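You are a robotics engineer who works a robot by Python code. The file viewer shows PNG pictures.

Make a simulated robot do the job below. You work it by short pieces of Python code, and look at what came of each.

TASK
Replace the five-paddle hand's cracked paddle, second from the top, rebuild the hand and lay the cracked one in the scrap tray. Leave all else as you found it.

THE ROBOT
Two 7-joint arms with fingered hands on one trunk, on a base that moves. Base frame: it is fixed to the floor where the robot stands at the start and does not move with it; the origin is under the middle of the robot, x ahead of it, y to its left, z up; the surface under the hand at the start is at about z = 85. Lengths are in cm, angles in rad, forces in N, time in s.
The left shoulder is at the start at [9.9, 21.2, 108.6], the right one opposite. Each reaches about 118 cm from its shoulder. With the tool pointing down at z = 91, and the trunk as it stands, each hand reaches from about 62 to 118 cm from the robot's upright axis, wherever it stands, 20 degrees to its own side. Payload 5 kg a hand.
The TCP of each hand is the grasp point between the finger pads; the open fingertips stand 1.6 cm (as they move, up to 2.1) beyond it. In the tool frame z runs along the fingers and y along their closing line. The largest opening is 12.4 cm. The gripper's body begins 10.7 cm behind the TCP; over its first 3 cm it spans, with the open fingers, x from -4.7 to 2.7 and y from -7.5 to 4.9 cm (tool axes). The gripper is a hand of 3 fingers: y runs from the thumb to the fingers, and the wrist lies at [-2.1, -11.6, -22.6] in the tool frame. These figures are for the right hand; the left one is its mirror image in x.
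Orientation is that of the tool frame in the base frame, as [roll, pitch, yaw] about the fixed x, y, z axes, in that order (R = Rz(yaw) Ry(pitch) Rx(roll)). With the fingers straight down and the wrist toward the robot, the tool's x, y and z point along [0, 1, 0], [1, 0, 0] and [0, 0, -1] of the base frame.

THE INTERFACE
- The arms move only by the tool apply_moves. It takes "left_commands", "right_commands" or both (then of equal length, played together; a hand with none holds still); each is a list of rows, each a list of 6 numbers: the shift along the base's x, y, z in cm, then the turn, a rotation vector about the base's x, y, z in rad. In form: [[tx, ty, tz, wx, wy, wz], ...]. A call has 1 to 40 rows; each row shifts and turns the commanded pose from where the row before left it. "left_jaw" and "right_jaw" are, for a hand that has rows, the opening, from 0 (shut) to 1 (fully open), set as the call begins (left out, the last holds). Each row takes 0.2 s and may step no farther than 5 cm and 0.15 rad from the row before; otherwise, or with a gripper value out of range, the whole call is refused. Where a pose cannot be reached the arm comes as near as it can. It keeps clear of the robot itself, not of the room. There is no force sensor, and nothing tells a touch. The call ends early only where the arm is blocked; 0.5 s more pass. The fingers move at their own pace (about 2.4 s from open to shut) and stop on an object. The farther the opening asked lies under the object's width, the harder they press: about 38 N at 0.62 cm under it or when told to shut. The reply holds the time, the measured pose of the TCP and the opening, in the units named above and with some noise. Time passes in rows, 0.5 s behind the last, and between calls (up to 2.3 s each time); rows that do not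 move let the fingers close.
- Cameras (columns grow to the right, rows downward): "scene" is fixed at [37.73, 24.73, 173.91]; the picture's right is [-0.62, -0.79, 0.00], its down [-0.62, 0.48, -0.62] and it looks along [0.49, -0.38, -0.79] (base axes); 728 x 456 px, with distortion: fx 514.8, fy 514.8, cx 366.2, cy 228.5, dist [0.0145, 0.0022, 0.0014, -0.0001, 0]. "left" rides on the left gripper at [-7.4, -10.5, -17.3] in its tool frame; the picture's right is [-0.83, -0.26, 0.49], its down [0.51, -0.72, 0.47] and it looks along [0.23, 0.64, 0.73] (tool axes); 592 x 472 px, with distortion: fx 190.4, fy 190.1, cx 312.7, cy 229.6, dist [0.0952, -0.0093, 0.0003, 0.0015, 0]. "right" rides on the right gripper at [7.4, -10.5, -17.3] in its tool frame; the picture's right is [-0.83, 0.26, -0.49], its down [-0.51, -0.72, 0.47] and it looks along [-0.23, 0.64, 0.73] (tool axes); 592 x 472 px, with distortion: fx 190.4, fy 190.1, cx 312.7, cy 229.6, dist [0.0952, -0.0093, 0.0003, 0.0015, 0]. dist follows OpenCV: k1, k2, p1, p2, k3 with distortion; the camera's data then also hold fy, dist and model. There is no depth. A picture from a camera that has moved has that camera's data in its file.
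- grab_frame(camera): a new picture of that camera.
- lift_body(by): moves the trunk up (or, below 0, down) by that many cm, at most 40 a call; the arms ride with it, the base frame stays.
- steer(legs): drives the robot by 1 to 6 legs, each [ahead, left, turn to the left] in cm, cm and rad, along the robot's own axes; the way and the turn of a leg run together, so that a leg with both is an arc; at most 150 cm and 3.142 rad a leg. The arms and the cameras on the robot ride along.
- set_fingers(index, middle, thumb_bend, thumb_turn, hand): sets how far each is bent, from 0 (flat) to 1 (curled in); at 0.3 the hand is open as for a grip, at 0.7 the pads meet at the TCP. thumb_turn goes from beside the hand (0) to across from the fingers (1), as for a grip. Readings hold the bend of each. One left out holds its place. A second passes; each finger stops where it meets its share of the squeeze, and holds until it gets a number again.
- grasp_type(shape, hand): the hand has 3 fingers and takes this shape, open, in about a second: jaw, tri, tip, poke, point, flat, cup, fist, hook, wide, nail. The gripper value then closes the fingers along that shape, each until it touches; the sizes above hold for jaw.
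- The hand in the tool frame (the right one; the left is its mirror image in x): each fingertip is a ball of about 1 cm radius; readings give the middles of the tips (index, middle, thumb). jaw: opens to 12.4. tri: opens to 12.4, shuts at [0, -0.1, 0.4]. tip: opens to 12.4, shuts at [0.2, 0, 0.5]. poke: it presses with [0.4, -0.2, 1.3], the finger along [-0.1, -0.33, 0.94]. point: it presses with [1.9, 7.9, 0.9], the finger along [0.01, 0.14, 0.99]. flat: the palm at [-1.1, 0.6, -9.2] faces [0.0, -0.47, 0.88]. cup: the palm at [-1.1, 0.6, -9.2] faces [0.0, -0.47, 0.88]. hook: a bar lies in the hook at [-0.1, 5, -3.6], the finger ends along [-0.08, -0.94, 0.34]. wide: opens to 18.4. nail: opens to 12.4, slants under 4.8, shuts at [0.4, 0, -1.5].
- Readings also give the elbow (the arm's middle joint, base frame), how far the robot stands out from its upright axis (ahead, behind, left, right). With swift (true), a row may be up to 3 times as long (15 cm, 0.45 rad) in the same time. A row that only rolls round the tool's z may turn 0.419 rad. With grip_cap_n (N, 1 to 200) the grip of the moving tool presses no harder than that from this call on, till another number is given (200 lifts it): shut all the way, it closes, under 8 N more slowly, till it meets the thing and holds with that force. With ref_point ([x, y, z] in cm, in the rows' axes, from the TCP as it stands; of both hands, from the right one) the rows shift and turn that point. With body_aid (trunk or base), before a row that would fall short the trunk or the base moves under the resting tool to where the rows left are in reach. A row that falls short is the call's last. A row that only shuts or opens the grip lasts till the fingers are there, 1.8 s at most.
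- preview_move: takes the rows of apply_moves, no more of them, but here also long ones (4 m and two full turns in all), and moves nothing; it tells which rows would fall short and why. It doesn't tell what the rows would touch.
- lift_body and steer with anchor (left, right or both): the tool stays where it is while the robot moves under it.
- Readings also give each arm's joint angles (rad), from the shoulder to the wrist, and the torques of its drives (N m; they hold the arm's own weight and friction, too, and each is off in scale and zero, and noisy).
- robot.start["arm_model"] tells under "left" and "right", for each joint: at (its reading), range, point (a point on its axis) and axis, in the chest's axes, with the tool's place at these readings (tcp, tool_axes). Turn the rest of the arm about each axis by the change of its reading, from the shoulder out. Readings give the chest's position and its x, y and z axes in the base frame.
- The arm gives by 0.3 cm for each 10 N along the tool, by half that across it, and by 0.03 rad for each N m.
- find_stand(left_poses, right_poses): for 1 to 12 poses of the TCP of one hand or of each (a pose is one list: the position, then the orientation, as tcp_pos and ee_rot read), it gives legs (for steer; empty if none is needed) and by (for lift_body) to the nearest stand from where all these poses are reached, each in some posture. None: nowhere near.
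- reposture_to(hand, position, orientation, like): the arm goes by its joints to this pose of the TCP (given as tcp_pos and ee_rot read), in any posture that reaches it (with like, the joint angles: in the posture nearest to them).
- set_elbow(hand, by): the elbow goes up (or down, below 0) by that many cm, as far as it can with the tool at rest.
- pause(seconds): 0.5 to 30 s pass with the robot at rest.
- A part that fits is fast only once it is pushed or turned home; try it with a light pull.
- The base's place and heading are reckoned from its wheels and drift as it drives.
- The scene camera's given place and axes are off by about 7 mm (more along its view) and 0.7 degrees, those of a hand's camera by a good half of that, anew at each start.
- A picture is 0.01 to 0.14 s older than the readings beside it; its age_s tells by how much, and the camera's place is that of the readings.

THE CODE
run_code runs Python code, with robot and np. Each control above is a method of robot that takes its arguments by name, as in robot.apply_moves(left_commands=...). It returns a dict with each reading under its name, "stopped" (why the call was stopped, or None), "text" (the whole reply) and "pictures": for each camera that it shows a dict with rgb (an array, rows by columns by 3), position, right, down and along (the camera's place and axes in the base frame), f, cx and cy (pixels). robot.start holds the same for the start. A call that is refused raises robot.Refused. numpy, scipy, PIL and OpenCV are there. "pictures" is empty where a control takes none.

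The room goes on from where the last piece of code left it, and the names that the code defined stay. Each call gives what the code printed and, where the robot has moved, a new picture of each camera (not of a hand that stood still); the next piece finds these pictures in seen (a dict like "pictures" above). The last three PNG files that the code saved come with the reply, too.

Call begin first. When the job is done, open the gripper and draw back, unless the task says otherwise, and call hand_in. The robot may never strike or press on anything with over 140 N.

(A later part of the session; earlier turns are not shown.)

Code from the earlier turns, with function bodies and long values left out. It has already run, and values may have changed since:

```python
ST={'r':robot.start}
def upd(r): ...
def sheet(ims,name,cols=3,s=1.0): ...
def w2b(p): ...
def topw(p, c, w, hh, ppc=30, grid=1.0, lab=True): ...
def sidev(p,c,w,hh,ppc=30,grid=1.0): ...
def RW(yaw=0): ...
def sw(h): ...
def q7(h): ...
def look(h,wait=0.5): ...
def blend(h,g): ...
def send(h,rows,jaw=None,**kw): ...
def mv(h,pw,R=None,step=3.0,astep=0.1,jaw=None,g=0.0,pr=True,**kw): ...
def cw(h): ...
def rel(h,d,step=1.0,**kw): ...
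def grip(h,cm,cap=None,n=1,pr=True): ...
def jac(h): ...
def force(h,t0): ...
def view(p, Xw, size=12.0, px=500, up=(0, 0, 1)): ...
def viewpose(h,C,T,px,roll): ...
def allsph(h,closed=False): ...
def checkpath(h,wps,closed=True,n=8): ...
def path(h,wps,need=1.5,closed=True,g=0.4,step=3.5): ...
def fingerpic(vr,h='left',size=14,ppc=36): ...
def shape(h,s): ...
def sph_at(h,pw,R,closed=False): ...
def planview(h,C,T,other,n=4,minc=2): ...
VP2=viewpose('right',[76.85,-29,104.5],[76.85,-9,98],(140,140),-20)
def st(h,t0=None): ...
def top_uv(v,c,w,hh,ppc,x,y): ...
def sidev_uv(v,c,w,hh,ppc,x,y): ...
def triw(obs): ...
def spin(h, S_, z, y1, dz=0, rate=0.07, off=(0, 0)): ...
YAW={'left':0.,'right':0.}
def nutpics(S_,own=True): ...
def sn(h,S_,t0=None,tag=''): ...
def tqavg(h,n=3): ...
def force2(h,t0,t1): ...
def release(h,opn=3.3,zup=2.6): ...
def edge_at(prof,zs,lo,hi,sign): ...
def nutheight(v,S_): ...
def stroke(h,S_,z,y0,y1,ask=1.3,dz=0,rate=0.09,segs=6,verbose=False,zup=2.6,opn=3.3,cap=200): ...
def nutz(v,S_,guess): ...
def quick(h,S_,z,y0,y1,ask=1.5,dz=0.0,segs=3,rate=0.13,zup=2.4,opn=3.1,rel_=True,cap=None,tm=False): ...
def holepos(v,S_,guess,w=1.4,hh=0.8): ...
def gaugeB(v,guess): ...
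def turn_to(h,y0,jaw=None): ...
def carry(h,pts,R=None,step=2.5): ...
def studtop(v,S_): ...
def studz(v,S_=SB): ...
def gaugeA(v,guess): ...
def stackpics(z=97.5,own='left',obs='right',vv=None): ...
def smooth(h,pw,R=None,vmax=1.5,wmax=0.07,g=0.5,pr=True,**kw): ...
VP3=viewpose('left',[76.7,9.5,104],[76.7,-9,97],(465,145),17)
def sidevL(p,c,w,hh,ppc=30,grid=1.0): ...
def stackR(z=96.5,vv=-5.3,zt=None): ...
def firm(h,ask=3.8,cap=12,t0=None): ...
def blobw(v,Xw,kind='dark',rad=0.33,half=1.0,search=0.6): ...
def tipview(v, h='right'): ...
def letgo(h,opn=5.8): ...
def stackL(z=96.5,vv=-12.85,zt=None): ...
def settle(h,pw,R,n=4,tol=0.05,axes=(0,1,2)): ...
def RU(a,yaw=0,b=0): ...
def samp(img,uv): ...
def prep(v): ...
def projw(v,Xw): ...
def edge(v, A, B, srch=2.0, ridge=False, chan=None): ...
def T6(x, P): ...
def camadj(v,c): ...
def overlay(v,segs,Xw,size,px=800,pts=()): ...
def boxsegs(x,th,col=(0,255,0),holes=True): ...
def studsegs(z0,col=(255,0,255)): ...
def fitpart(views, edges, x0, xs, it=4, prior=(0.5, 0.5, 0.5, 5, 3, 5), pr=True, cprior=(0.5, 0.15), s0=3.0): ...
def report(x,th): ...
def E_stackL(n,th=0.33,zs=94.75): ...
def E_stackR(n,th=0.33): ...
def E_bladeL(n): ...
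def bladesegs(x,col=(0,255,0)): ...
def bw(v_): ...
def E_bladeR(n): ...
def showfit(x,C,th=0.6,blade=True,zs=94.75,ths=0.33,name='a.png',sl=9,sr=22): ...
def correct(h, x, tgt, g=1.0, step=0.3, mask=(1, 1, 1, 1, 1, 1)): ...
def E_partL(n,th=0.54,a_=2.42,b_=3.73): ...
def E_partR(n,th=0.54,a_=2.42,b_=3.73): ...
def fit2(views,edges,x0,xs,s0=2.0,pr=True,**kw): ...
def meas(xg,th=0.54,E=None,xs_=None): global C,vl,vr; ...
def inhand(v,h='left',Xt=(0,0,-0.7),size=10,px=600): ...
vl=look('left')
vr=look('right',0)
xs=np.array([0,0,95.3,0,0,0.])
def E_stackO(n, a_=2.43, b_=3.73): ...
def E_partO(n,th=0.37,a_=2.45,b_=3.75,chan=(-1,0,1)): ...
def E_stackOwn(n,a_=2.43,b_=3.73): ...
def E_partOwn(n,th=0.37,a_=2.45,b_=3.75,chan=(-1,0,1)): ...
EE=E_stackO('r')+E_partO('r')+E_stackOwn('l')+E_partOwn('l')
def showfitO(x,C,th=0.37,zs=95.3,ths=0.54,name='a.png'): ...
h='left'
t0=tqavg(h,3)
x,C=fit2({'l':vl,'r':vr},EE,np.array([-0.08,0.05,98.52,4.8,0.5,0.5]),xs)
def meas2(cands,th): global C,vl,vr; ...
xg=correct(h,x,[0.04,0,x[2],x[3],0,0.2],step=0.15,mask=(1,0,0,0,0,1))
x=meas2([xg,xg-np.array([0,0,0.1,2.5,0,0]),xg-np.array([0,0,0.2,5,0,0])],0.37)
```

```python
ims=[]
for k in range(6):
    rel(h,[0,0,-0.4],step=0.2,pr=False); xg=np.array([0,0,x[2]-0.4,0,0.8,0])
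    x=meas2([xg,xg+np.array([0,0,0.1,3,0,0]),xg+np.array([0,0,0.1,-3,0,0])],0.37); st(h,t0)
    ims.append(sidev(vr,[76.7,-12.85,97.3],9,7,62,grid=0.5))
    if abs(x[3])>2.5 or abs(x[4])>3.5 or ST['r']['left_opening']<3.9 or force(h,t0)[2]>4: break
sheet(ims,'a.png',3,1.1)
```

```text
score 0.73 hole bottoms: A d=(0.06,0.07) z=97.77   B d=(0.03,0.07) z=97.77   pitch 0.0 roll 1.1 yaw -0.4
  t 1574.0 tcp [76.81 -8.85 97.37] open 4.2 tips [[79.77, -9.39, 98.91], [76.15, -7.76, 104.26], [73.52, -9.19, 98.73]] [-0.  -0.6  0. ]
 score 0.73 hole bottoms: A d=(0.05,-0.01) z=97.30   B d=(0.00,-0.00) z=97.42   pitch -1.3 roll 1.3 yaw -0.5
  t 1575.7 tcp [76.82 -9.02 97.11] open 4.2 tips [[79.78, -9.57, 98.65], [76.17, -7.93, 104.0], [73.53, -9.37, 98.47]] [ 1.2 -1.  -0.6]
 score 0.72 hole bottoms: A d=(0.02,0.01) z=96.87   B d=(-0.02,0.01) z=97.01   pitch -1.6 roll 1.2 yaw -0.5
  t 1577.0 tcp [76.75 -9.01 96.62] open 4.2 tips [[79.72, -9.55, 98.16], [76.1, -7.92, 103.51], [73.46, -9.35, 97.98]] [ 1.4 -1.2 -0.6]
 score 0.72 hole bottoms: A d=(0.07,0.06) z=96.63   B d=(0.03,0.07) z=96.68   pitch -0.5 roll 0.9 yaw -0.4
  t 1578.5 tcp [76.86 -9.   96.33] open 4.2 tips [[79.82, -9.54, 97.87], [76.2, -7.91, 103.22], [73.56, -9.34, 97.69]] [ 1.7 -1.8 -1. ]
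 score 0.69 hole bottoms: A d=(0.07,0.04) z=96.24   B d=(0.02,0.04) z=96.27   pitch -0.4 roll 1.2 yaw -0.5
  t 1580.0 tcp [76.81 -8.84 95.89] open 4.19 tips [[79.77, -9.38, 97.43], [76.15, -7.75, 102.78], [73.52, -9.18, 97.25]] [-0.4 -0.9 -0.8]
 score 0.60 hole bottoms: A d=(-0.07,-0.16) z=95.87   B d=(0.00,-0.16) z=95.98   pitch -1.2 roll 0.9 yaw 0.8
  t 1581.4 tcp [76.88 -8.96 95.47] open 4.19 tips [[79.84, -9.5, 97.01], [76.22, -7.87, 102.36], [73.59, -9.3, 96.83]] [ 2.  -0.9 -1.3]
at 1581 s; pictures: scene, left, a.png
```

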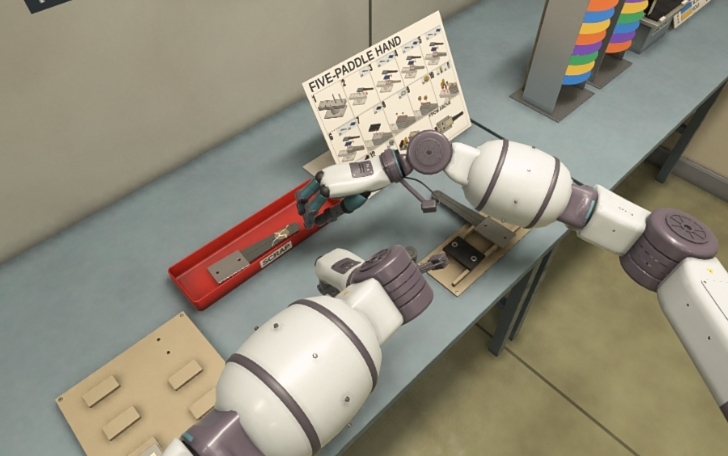

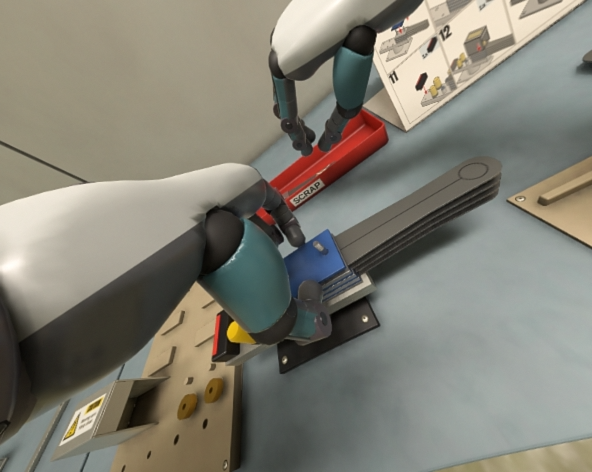

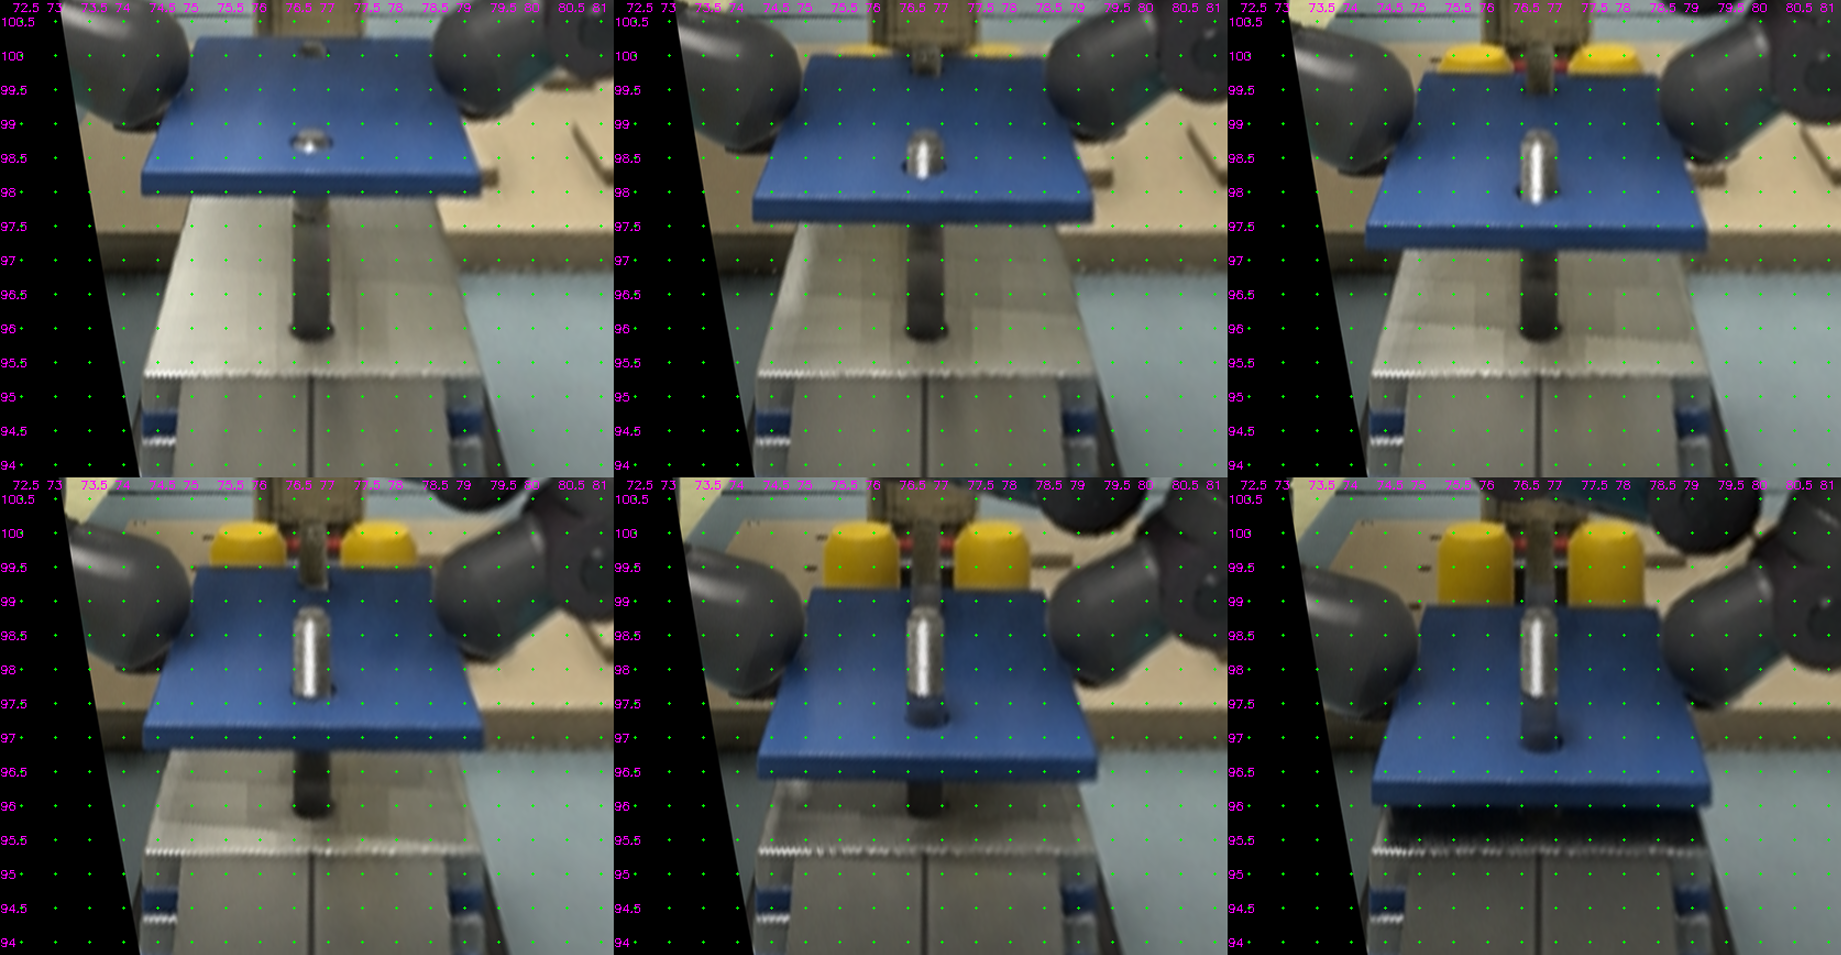

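```python
rel(h,[0,0,-0.5],step=0.2,pr=False); upd(robot.pause(seconds=0.5)); st(h,t0)
ims=[sidev(look('right',0),[76.7,-12.85,96.8],9,7,62,grid=0.5)]
grip(h,4.85,pr=False); upd(robot.pause(seconds=0.5)); st(h,t0)
ims.append(sidev(look('right',0),[76.7,-12.85,96.8],9,7,62,grid=0.5))
rel(h,[0,0,1.5],step=0.5,pr=False); rel(h,[0,0,5],step=1.5,pr=False)
ims.append(sidev(look('right',0.5),[76.7,-12.85,96.8],9,7,62,grid=0.5))
sheet(ims,'a.png',3,1.1)
```

```text
t 1582.7 tcp [76.82 -9.   95.03] open 4.19 tips [[79.78, -9.55, 96.57], [76.16, -7.92, 101.92], [73.52, -9.35, 96.39]] [ 1.9  0.2 -0.1]
  t 1584.5 tcp [76.81 -9.08 95.06] open 4.83 tips [[80.06, -9.51, 96.64], [76.1, -8.01, 100.71], [73.19, -9.32, 96.52]] [ 0.6 -2.9  2.8]
at 1587 s; pictures: scene, left, a.png
```

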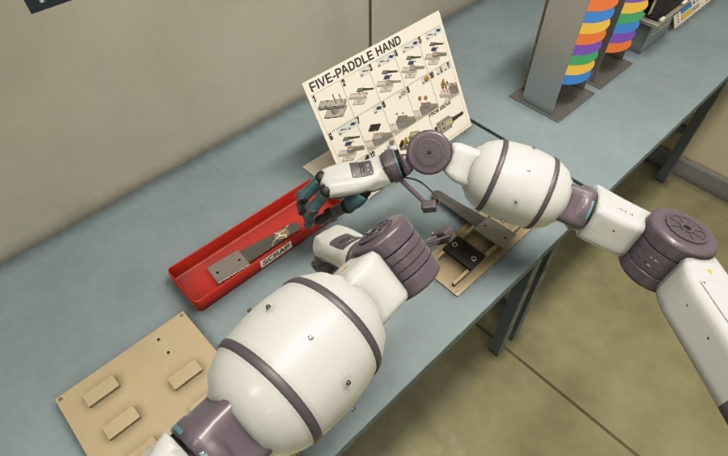

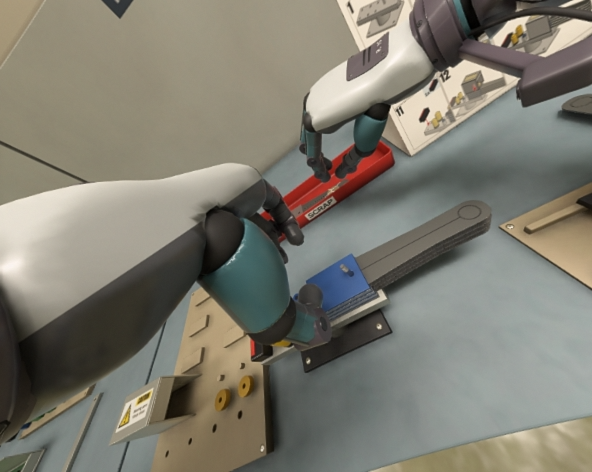

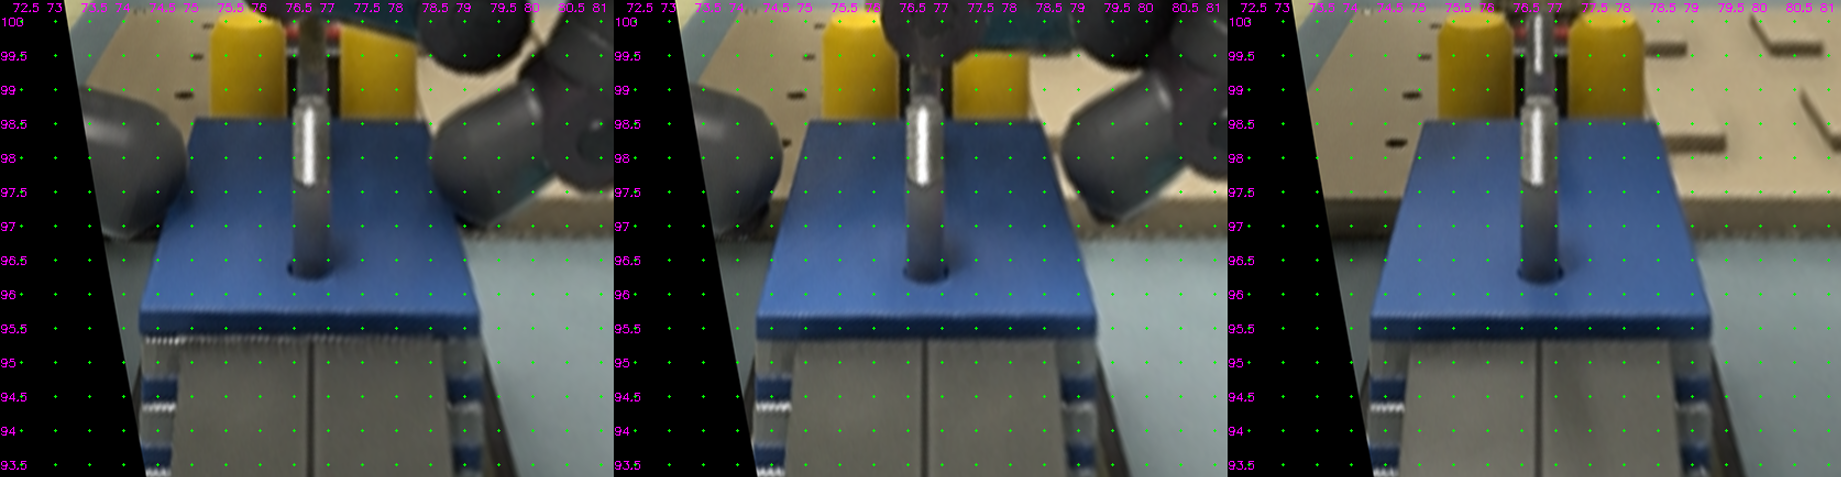

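```python
mv('left',[78,0,108],RW(0),step=2.5,pr=False); shape('left','tri'); grip('left',0.5,cap=200,pr=False)
ok=path('right',[(VP2[0]+w2b([-3,-8,12]),VP2[1]),(w2b([78,-40,104]),RW(45)),(w2b([73.5,-47.6,98]),RW(90))]); YAW['right']=90
ok2=path('left',[(VP3[0]+np.array([0,2,10]),VP3[1]),VP3])
h='right'; grip(h,5.8,cap=200,pr=False)
upd(robot.set_elbow(hand='right',by=15)); blend(h,0.3); sw(h); print(q7(h))
vr=look('right')
sheet([vr['rgb'],topw(vr,[73,-46,87.1],18,14,33)],'a.png',2)
```

```text
clear room 7.1 other arm 15.3
right t 1599.5 W [ 73.43 -47.69  98.08] rv [ 0.12 -0.21 89.83] open 0.5 stop None
clear room 5.1 other arm 37.8
left t 1603.7 W [91.74 -1.12 94.91] rv [-12.15 -28.38 -59.66] open 0.4 stop None
right t 1607.3 W [ 73.63 -47.64  98.01] rv [ 0.21 -0.12 89.83] open 5.59 stop None
[ 2.82   0.894 -2.358  1.271  2.67  -1.398 -1.578]
at 1608 s; pictures: scene, right, left, a.png
```

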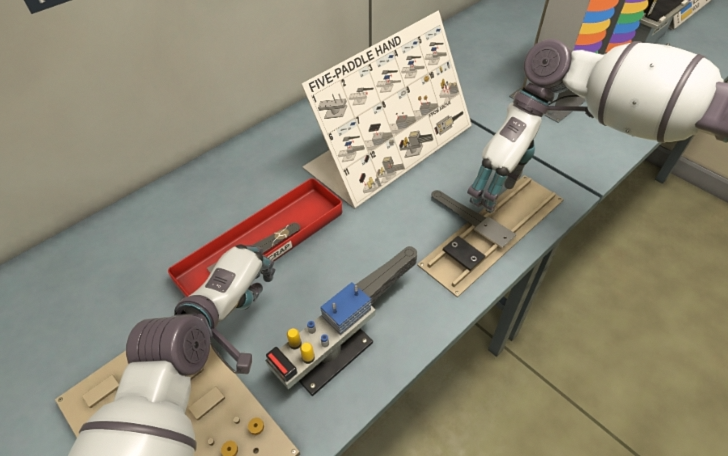

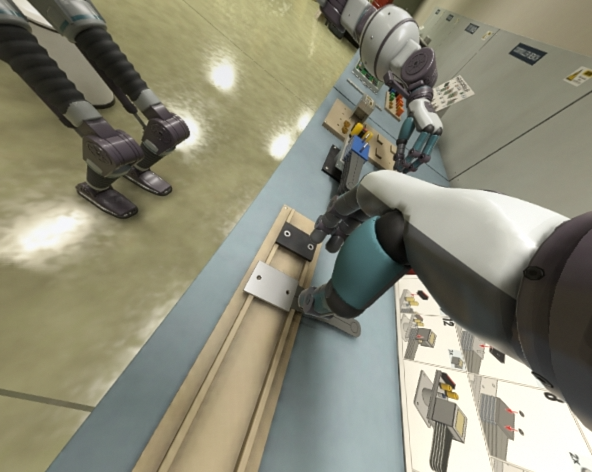

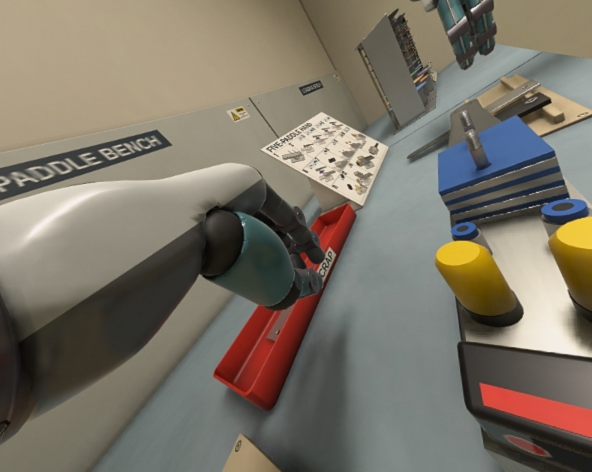

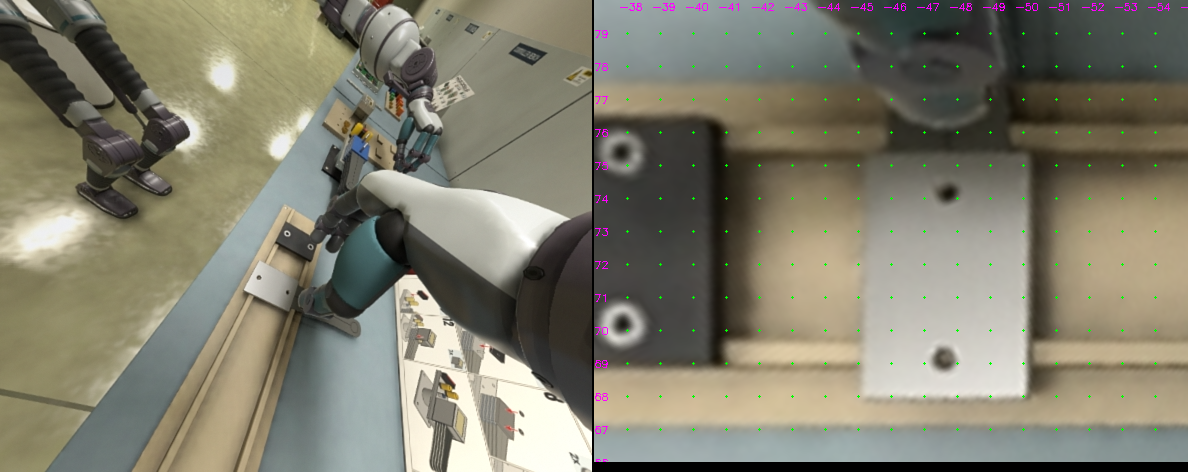

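```python
h='right'; R3=RU(0,89.5,3.0); TPG=np.array([73.6,-47.62])
mv(h,[*TPG,90],R3,step=2,g=0.5)
t0=tqavg(h,3)
mv(h,[*TPG,88.1],R3,step=0.6,pr=False); settle(h,[*TPG,88.1],R3,n=3); st(h,t0)
c=cw(h); mv(h,[c[0],c[1],c[2]-0.85],R3,step=0.4,pr=False); settle(h,[*TPG,87.22],R3); st(h,t0)
vr=look('right',0); ims=[view(vr,[77,-47.6,87],24,560)]
firm(h,3.6,12,t0)
send(h,[[0]*6]*2,grip_cap_n=20); upd(robot.pause(seconds=0.5)); st(h,t0)
if ST['r']['right_opening']>4.05:
    rel(h,[0,0,1.0],step=0.35,pr=False); rel(h,[0,0,2.0],step=0.6,pr=False); upd(robot.pause(seconds=0.5)); st(h,t0)
vr=look('right',0); vl=look('left',0)
sheet(ims+[view(vr,[77,-47.6,90],24,560),sidevL(vl,[78,-47.6,89.5],26,12,28,grid=1)],'a.png',3)
```

```text
right t 1609.8 W [ 73.59 -47.69  89.99] rv [ 1.92  2.22 89.42] open 5.59 stop None
  t 1615.5 tcp [ 73.67 -47.75  88.03] open 5.59 tips [[72.38, -43.94, 87.6], [74.9, -43.95, 87.5], [73.62, -51.72, 87.65]] [ 1.4  0.4 -0.3]
  t 1620.6 tcp [ 73.66 -47.65  87.12] open 5.77 tips [[72.37, -43.84, 86.71], [74.9, -43.87, 86.52], [73.61, -51.62, 86.73]] [1.8 1.5 0.4]
  t 1621.9 tcp [ 73.68 -47.63  87.07] open 4.69 tips [[72.45, -44.44, 86.58], [74.93, -44.46, 86.53], [73.65, -51.17, 86.76]] [ 2.4  1.9 -0.4]
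  t 1623.0 tcp [ 73.66 -47.62  87.11] open 4.38 tips [[72.48, -44.54, 86.63], [74.87, -44.52, 86.49], [73.63, -51.05, 86.72]] [1.3 2.1 0.4]
  t 1624.2 tcp [ 73.67 -47.62  87.11] open 4.18 tips [[72.33, -44.55, 86.67], [74.93, -44.52, 86.49], [73.77, -51.07, 86.74]] [ 3.   2.3 -0.4]
  t 1627.1 tcp [ 73.6  -47.66  89.96] open 3.55 tips [[72.4, -45.01, 89.5], [74.73, -44.91, 89.39], [73.59, -50.7, 89.63]] [ 1.3  0.1 -2.2]
at 1627 s; pictures: scene, right
```

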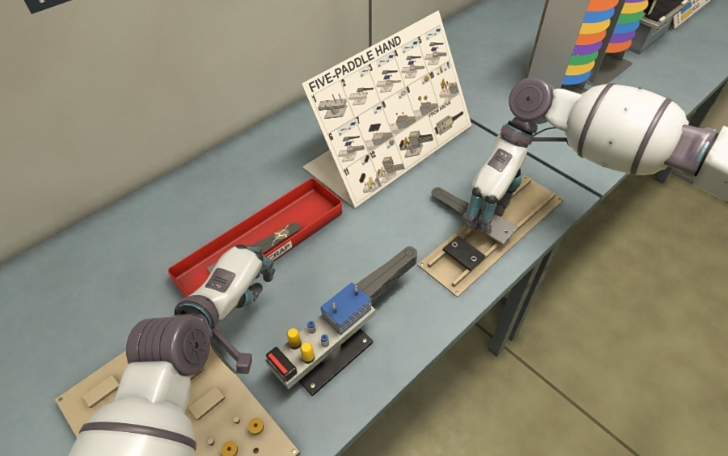

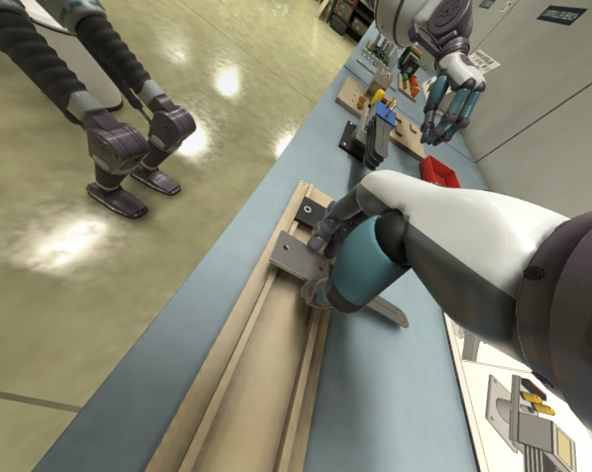

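```python
sheet(ims+[view(vr,[77,-47.6,90],24,560),sidevL(vl,[78,-47.6,89.5],26,12,28,grid=1),view(vr,[73,-47.6,90],12,560)],'a.png',2)
```

```text
at 1627 s; pictures: a.png
```

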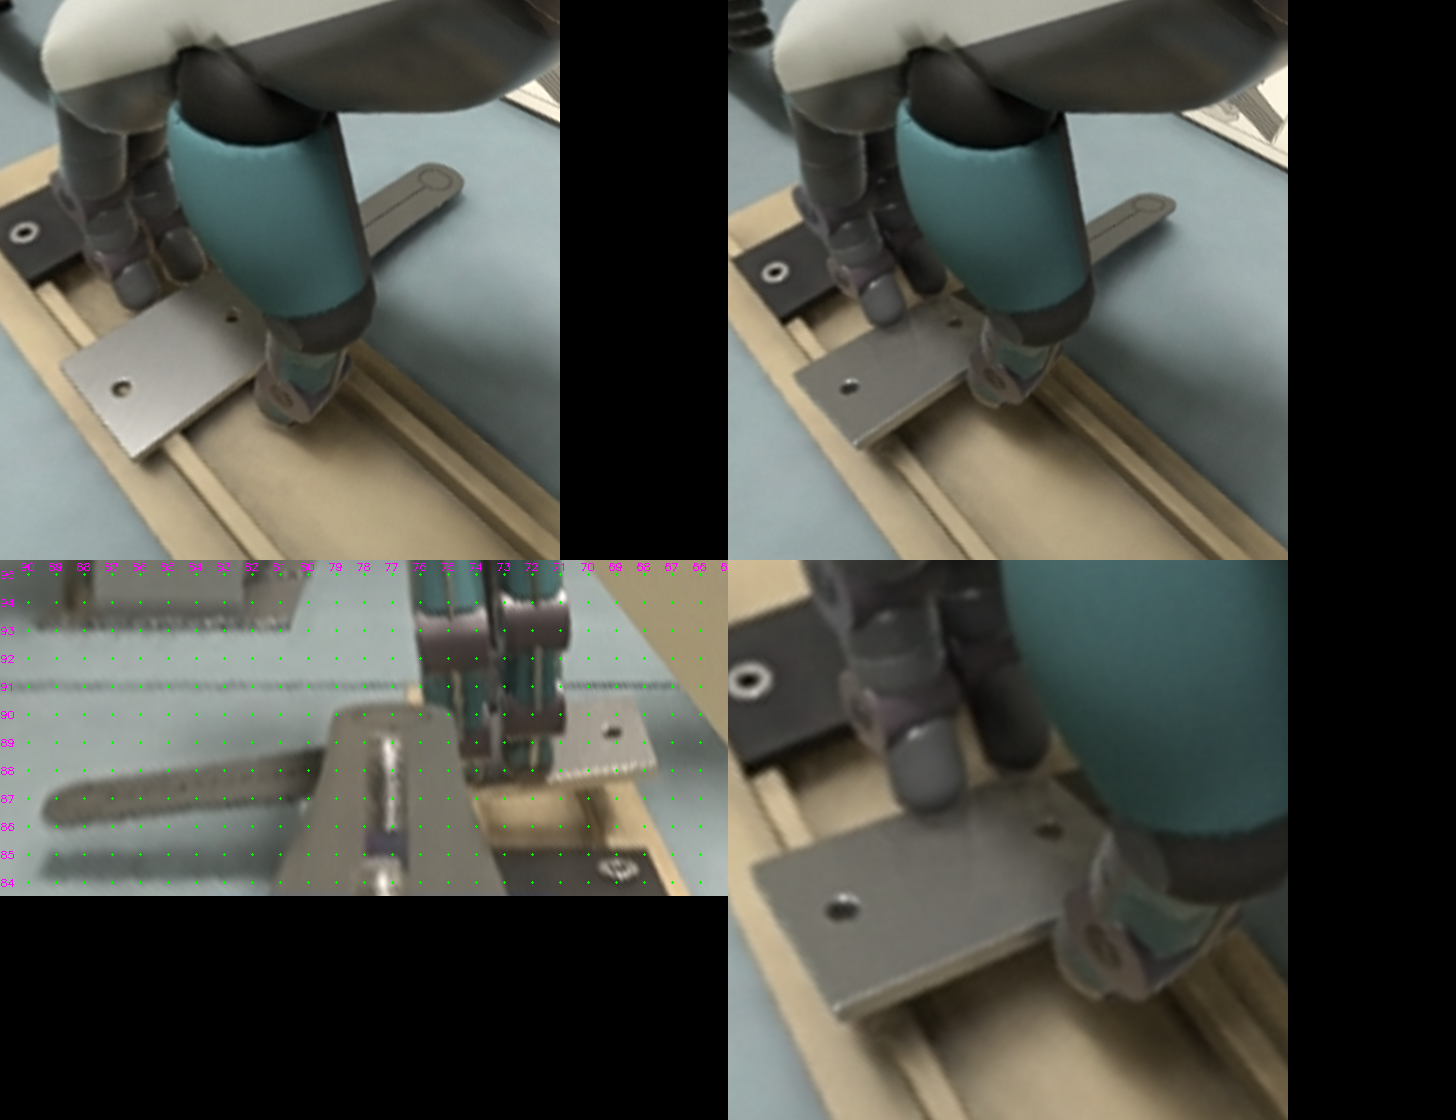

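```python
rel(h,[0,0,-1.3],step=0.45,pr=False); st(h,t0)
send(h,[[0]*6],grip_cap_n=8)
rel(h,[0,0,-0.6],step=0.3,pr=False); upd(robot.pause(seconds=0.5)); st(h,t0)
vr=look('right',0); ims=[view(vr,[75,-47.6,88],18,560)]
send(h,[[0]*6],grip_cap_n=3); rel(h,[0,0,-0.3],step=0.3,pr=False); st(h,t0)
grip(h,5.8,cap=200,pr=False); upd(robot.pause(seconds=0.5)); st(h,t0)
vr=look('right',0); vl=look('left',0)
sheet(ims+[view(vr,[75,-47.6,88],18,560),topw(vr,[73,-47,87.1],14,14,40)],'a.png',3)
```

```text
t 1628.1 tcp [ 73.73 -47.66  88.82] open 3.34 tips [[72.52, -44.93, 88.4], [74.9, -44.9, 88.29], [73.62, -50.44, 88.44]] [2.2 1.3 0.7]
  t 1629.8 tcp [ 73.62 -47.61  88.67] open 3.54 tips [[72.42, -44.87, 88.34], [74.87, -44.94, 88.29], [73.5, -50.38, 88.27]] [3.  0.7 7.8]
  t 1630.7 tcp [ 73.71 -47.67  88.64] open 3.47 tips [[72.5, -44.95, 88.23], [74.97, -44.99, 88.16], [73.6, -50.44, 88.23]] [ 1.1 -0.3 13.8]
  t 1632.4 tcp [ 73.66 -47.58  87.88] open 5.85 tips [[72.48, -43.75, 87.43], [74.84, -43.71, 87.33], [73.73, -51.61, 87.5]] [ 2.4  1.3 -0.9]
at 1632 s; pictures: scene, right, a.png
```

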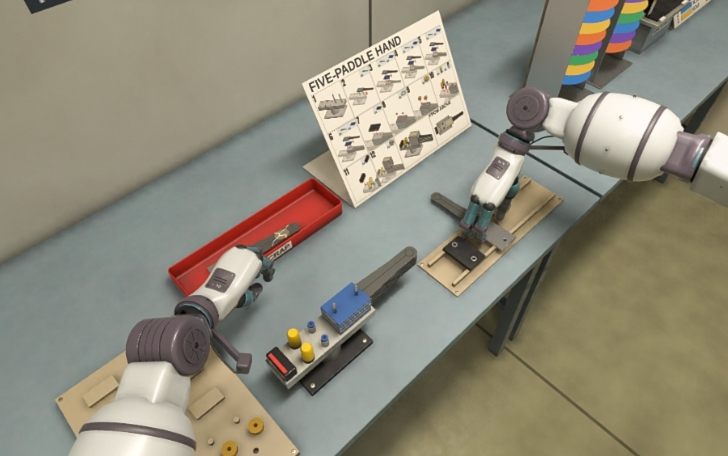

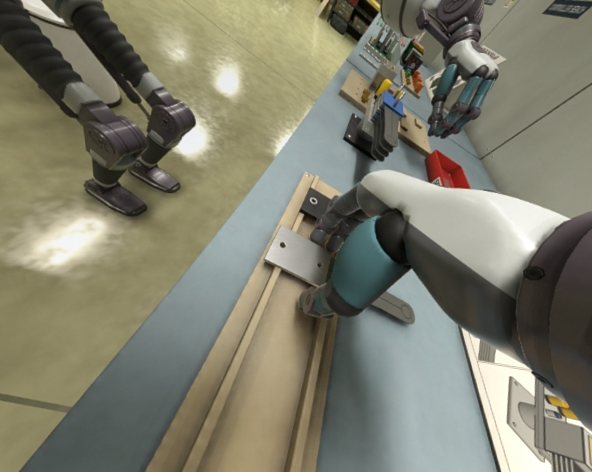

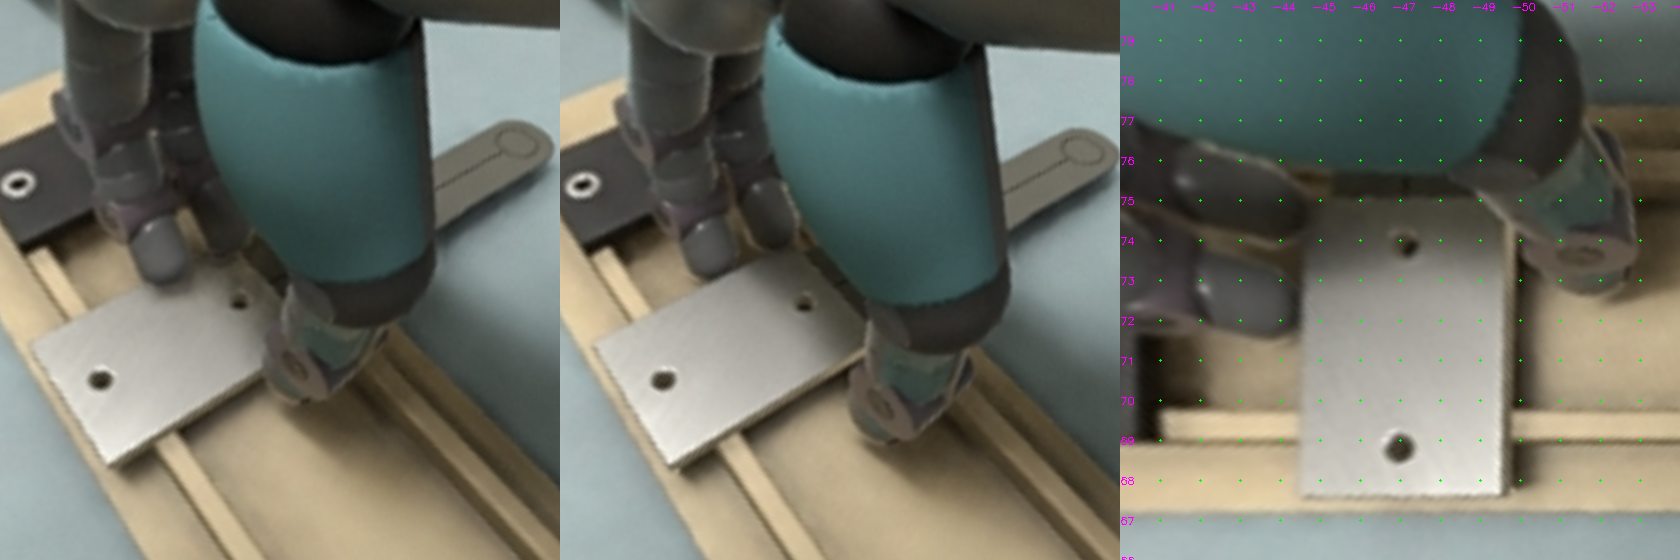

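```python
R4=RU(0,88.7,0.0); TPG=np.array([73.35,-47.08])
mv(h,[*TPG,88.0],R4,step=0.4,astep=0.03,pr=False); settle(h,[*TPG,88.0],R4,n=2); t0=tqavg(h,3); st(h,t0)
c=cw(h); mv(h,[c[0],c[1],c[2]-0.85],R4,step=0.4,pr=False); settle(h,[*TPG,87.08],R4); st(h,t0)
firm(h,3.6,12,t0)
vr=look('right',0); ims=[view(vr,[73,-47.1,87],12,560)]
send(h,[[0]*6]*2,grip_cap_n=18); upd(robot.pause(seconds=0.5)); st(h,t0)
for k in range(2):
    if ST['r']['right_opening']<4.1: break
    rel(h,[0,0,0.5],step=0.17,pr=False); upd(robot.pause(seconds=0.5)); st(h,t0)
    vr=look('right',0); ims.append(view(vr,[73,-47.1,87.5+0.5*k],12,560))
vl=look('left',0)
sheet(ims+[sidevL(vl,[78,-47.1,88],24,10,23,grid=1)],'a.png',2)
```

```text
t 1636.2 tcp [ 73.36 -47.02  87.98] open 5.78 tips [[72.26, -43.18, 87.46], [74.62, -43.17, 87.49], [73.28, -51.06, 87.59]] [ 0. -0. -0.]
  t 1641.9 tcp [ 73.16 -47.15  87.08] open 5.81 tips [[71.97, -43.34, 86.54], [74.47, -43.23, 86.58], [73.0, -51.18, 86.7]] [1.3 0.1 2.1]
  t 1642.6 tcp [ 73.15 -47.15  87.11] open 4.61 tips [[71.97, -44.03, 86.59], [74.45, -43.9, 86.56], [73.1, -50.72, 86.74]] [-0.   0.4  3.2]
  t 1643.9 tcp [ 73.15 -47.17  87.06] open 4.45 tips [[72.03, -44.11, 86.5], [74.48, -44.1, 86.57], [73.02, -50.52, 86.75]] [0.7 0.8 1.7]
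  t 1644.9 tcp [ 73.15 -47.19  87.06] open 4.35 tips [[72.05, -44.14, 86.59], [74.44, -44.18, 86.51], [73.07, -50.64, 86.68]] [-0.1  0.1  2.1]
  t 1646.3 tcp [ 73.24 -47.19  87.36] open 4.31 tips [[72.13, -44.13, 86.9], [74.52, -44.18, 86.82], [73.15, -50.64, 86.97]] [-0.2  0.1 -1.7]
  t 1647.9 tcp [ 73.2  -47.08  87.88] open 4.31 tips [[72.09, -44.03, 87.42], [74.48, -44.07, 87.34], [73.11, -50.53, 87.49]] [-0.3 -0.4 -1.3]
at 1648 s; pictures: scene, right, a.png
```

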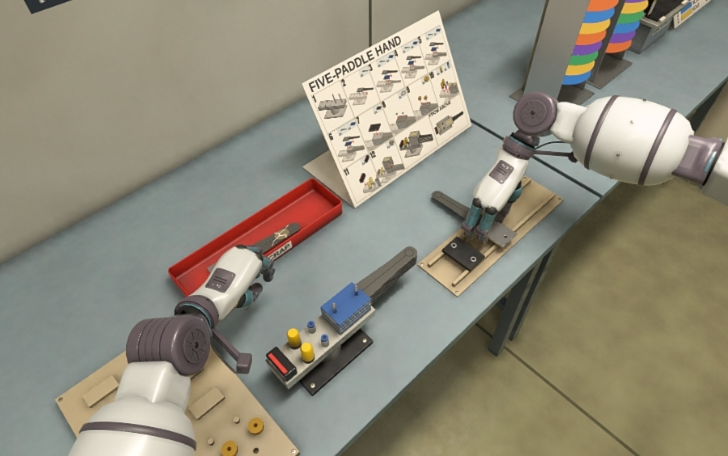

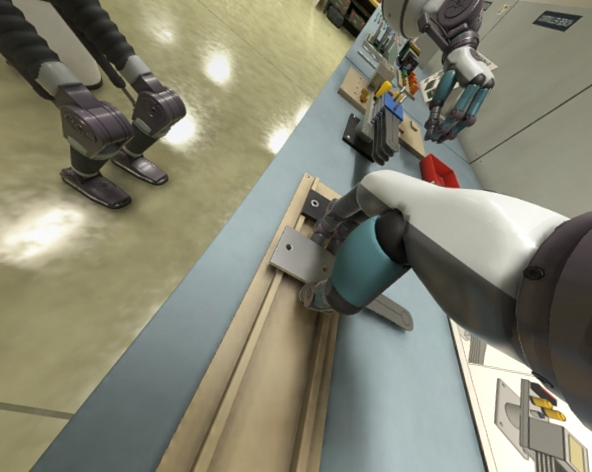

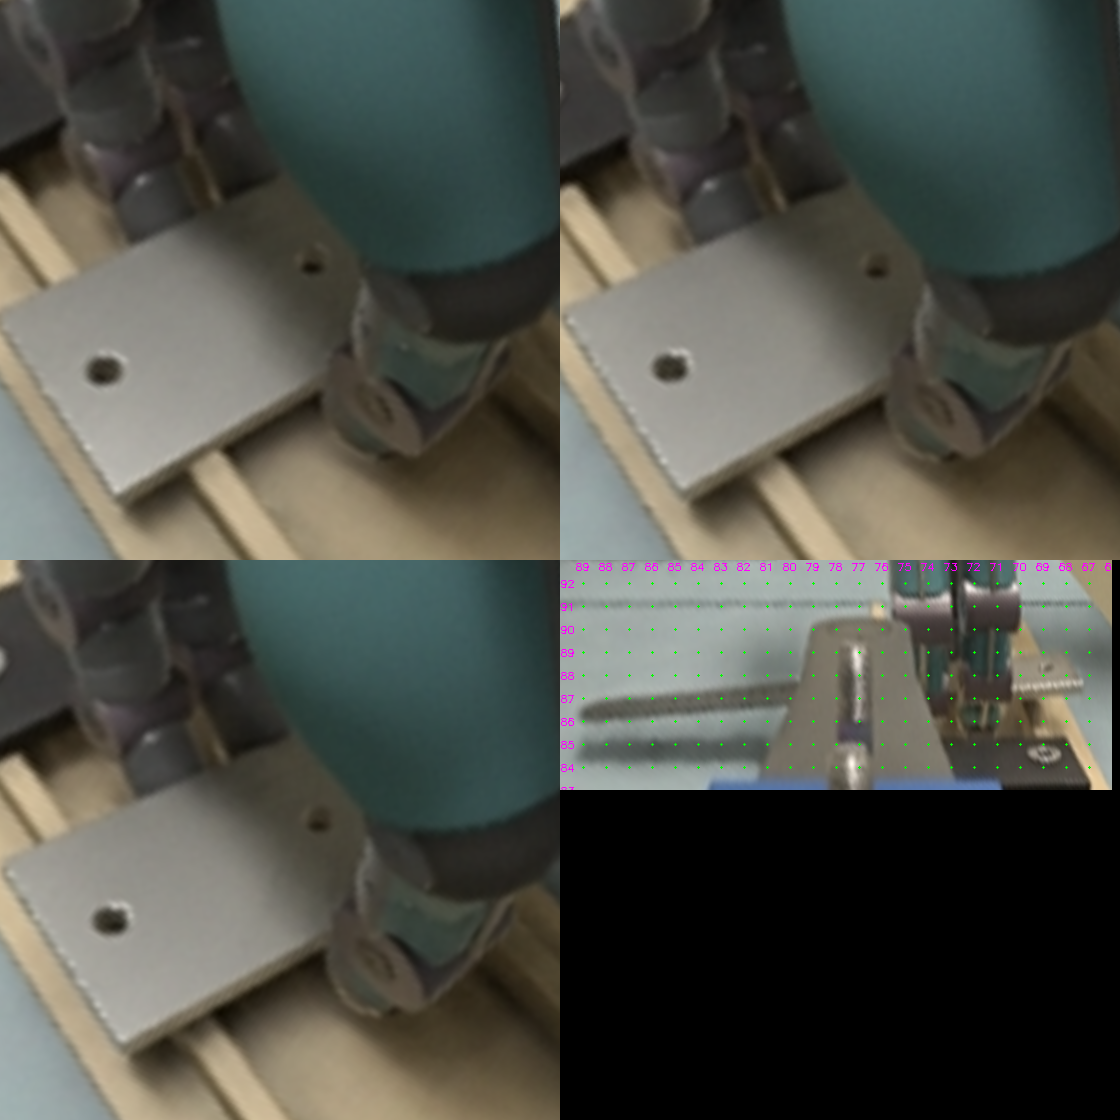

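```python
send(h,[[0]*6],grip_cap_n=20)
rel(h,[0,0,2.0],step=0.5,pr=False); upd(robot.pause(seconds=1.0)); st(h,t0)
vr=look('right',0); vl=look('left',0); ims=[inhand(vr,'right',(0,0,0),26,560),sidevL(vl,[78,-47.1,90],24,10,23,grid=1)]
if ST['r']['right_opening']>4.15:
    smooth(h,[73.6,-46,103],RW(88.7),vmax=2.0,pr=False); st(h)
    smooth(h,[75,-42,103.5],RW(0),vmax=2.0,wmax=0.09,pr=False); YAW[h]=0; st(h)
    vr=look('right',0.5); ims.append(inhand(vr,'right',(0,0,0),26,560))
    if ST['r']['right_opening']>4.1:
        smooth(h,[76.9,-10.95,102],RU(-4),vmax=2.0,pr=False); st(h)
        vr=look('right',0.5); vl=look('left',0); ims+=[inhand(vr,'right',(0,0,0),26,560),view(vl,[76.7,-9,99],18,560)]
sheet(ims,'a.png',3)
```

```text
t 1651.2 tcp [ 73.22 -46.91  90.  ] open 4.27 tips [[72.12, -43.86, 89.54], [74.53, -43.89, 89.53], [73.14, -50.33, 89.67]] [-1.1 -0.3 -1.7]
  t 1654.2 tcp [ 73.72 -45.84 103.03] open 3.7 tips [[72.59, -43.67, 102.6], [75.0, -42.59, 102.49], [73.78, -48.99, 102.62]] 
  t 1660.4 tcp [ 74.96 -42.04 103.64] open 3.77 tips [[77.14, -40.96, 103.27], [78.11, -43.26, 103.16], [71.68, -41.91, 103.26]]
at 1661 s; pictures: scene, right, a.png
```

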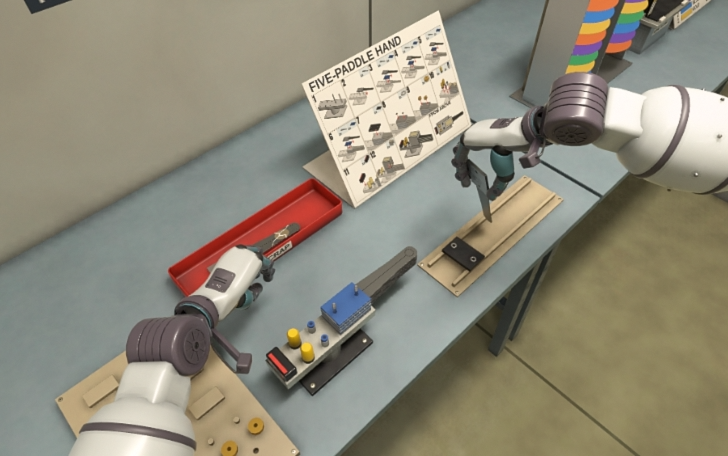

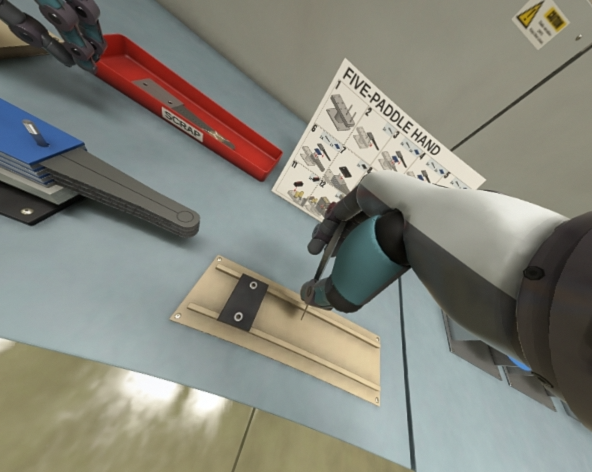

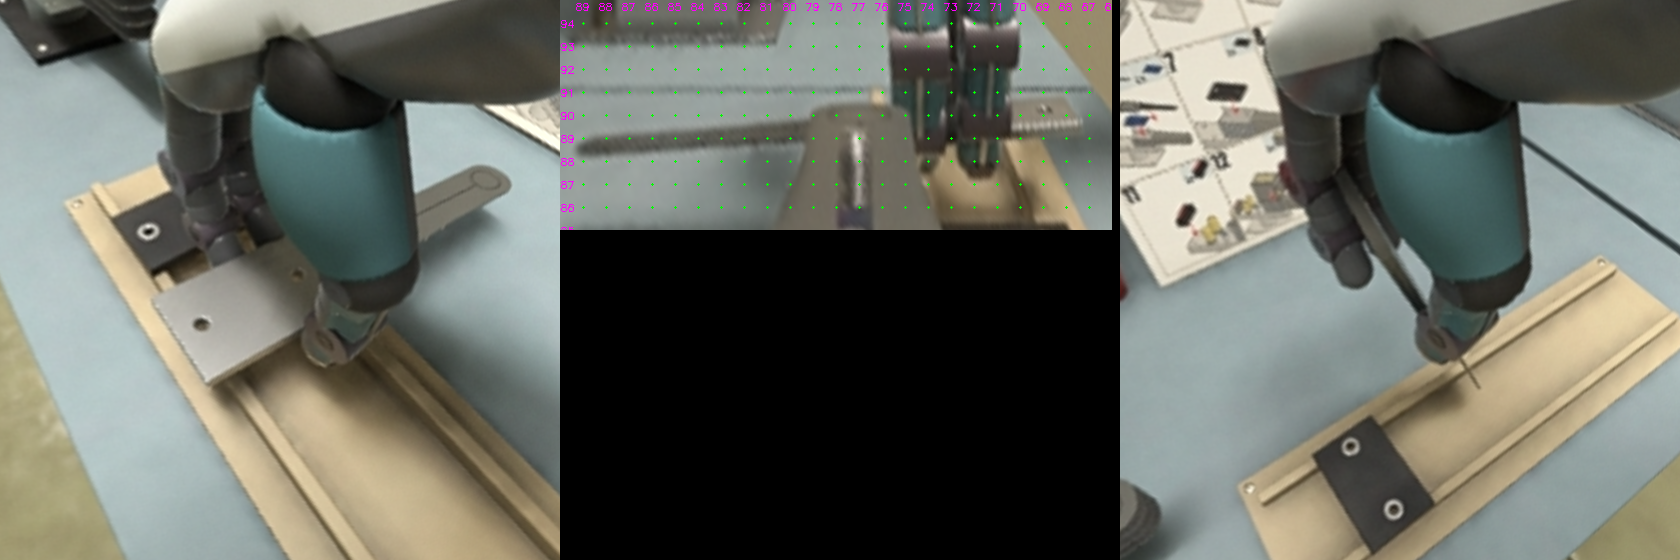

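```python
vl=look('left',0); vs=look('scene',0); vr=look('right',0); st(h); print(ST['r']['right_fingertips'],ST['r']['right_bend'])
sheet([view(vl,[75,-43,97],26,620),view(vs,[75,-43,97],26,620),view(vr,[75,-43,99],18,620)],'a.png',3)
```

```text
t 1660.9 tcp [ 74.96 -42.04 103.64] open 3.68 tips [[77.09, -40.88, 103.24], [78.15, -43.34, 103.07], [71.8, -41.99, 103.25]] 
[[1.15, 2.13, 0.41], [-1.31, 3.18, 0.57], [0.07, -3.17, 0.39]] [0.63, 0.55, 0.57, 1.0]
at 1661 s; pictures: a.png
```

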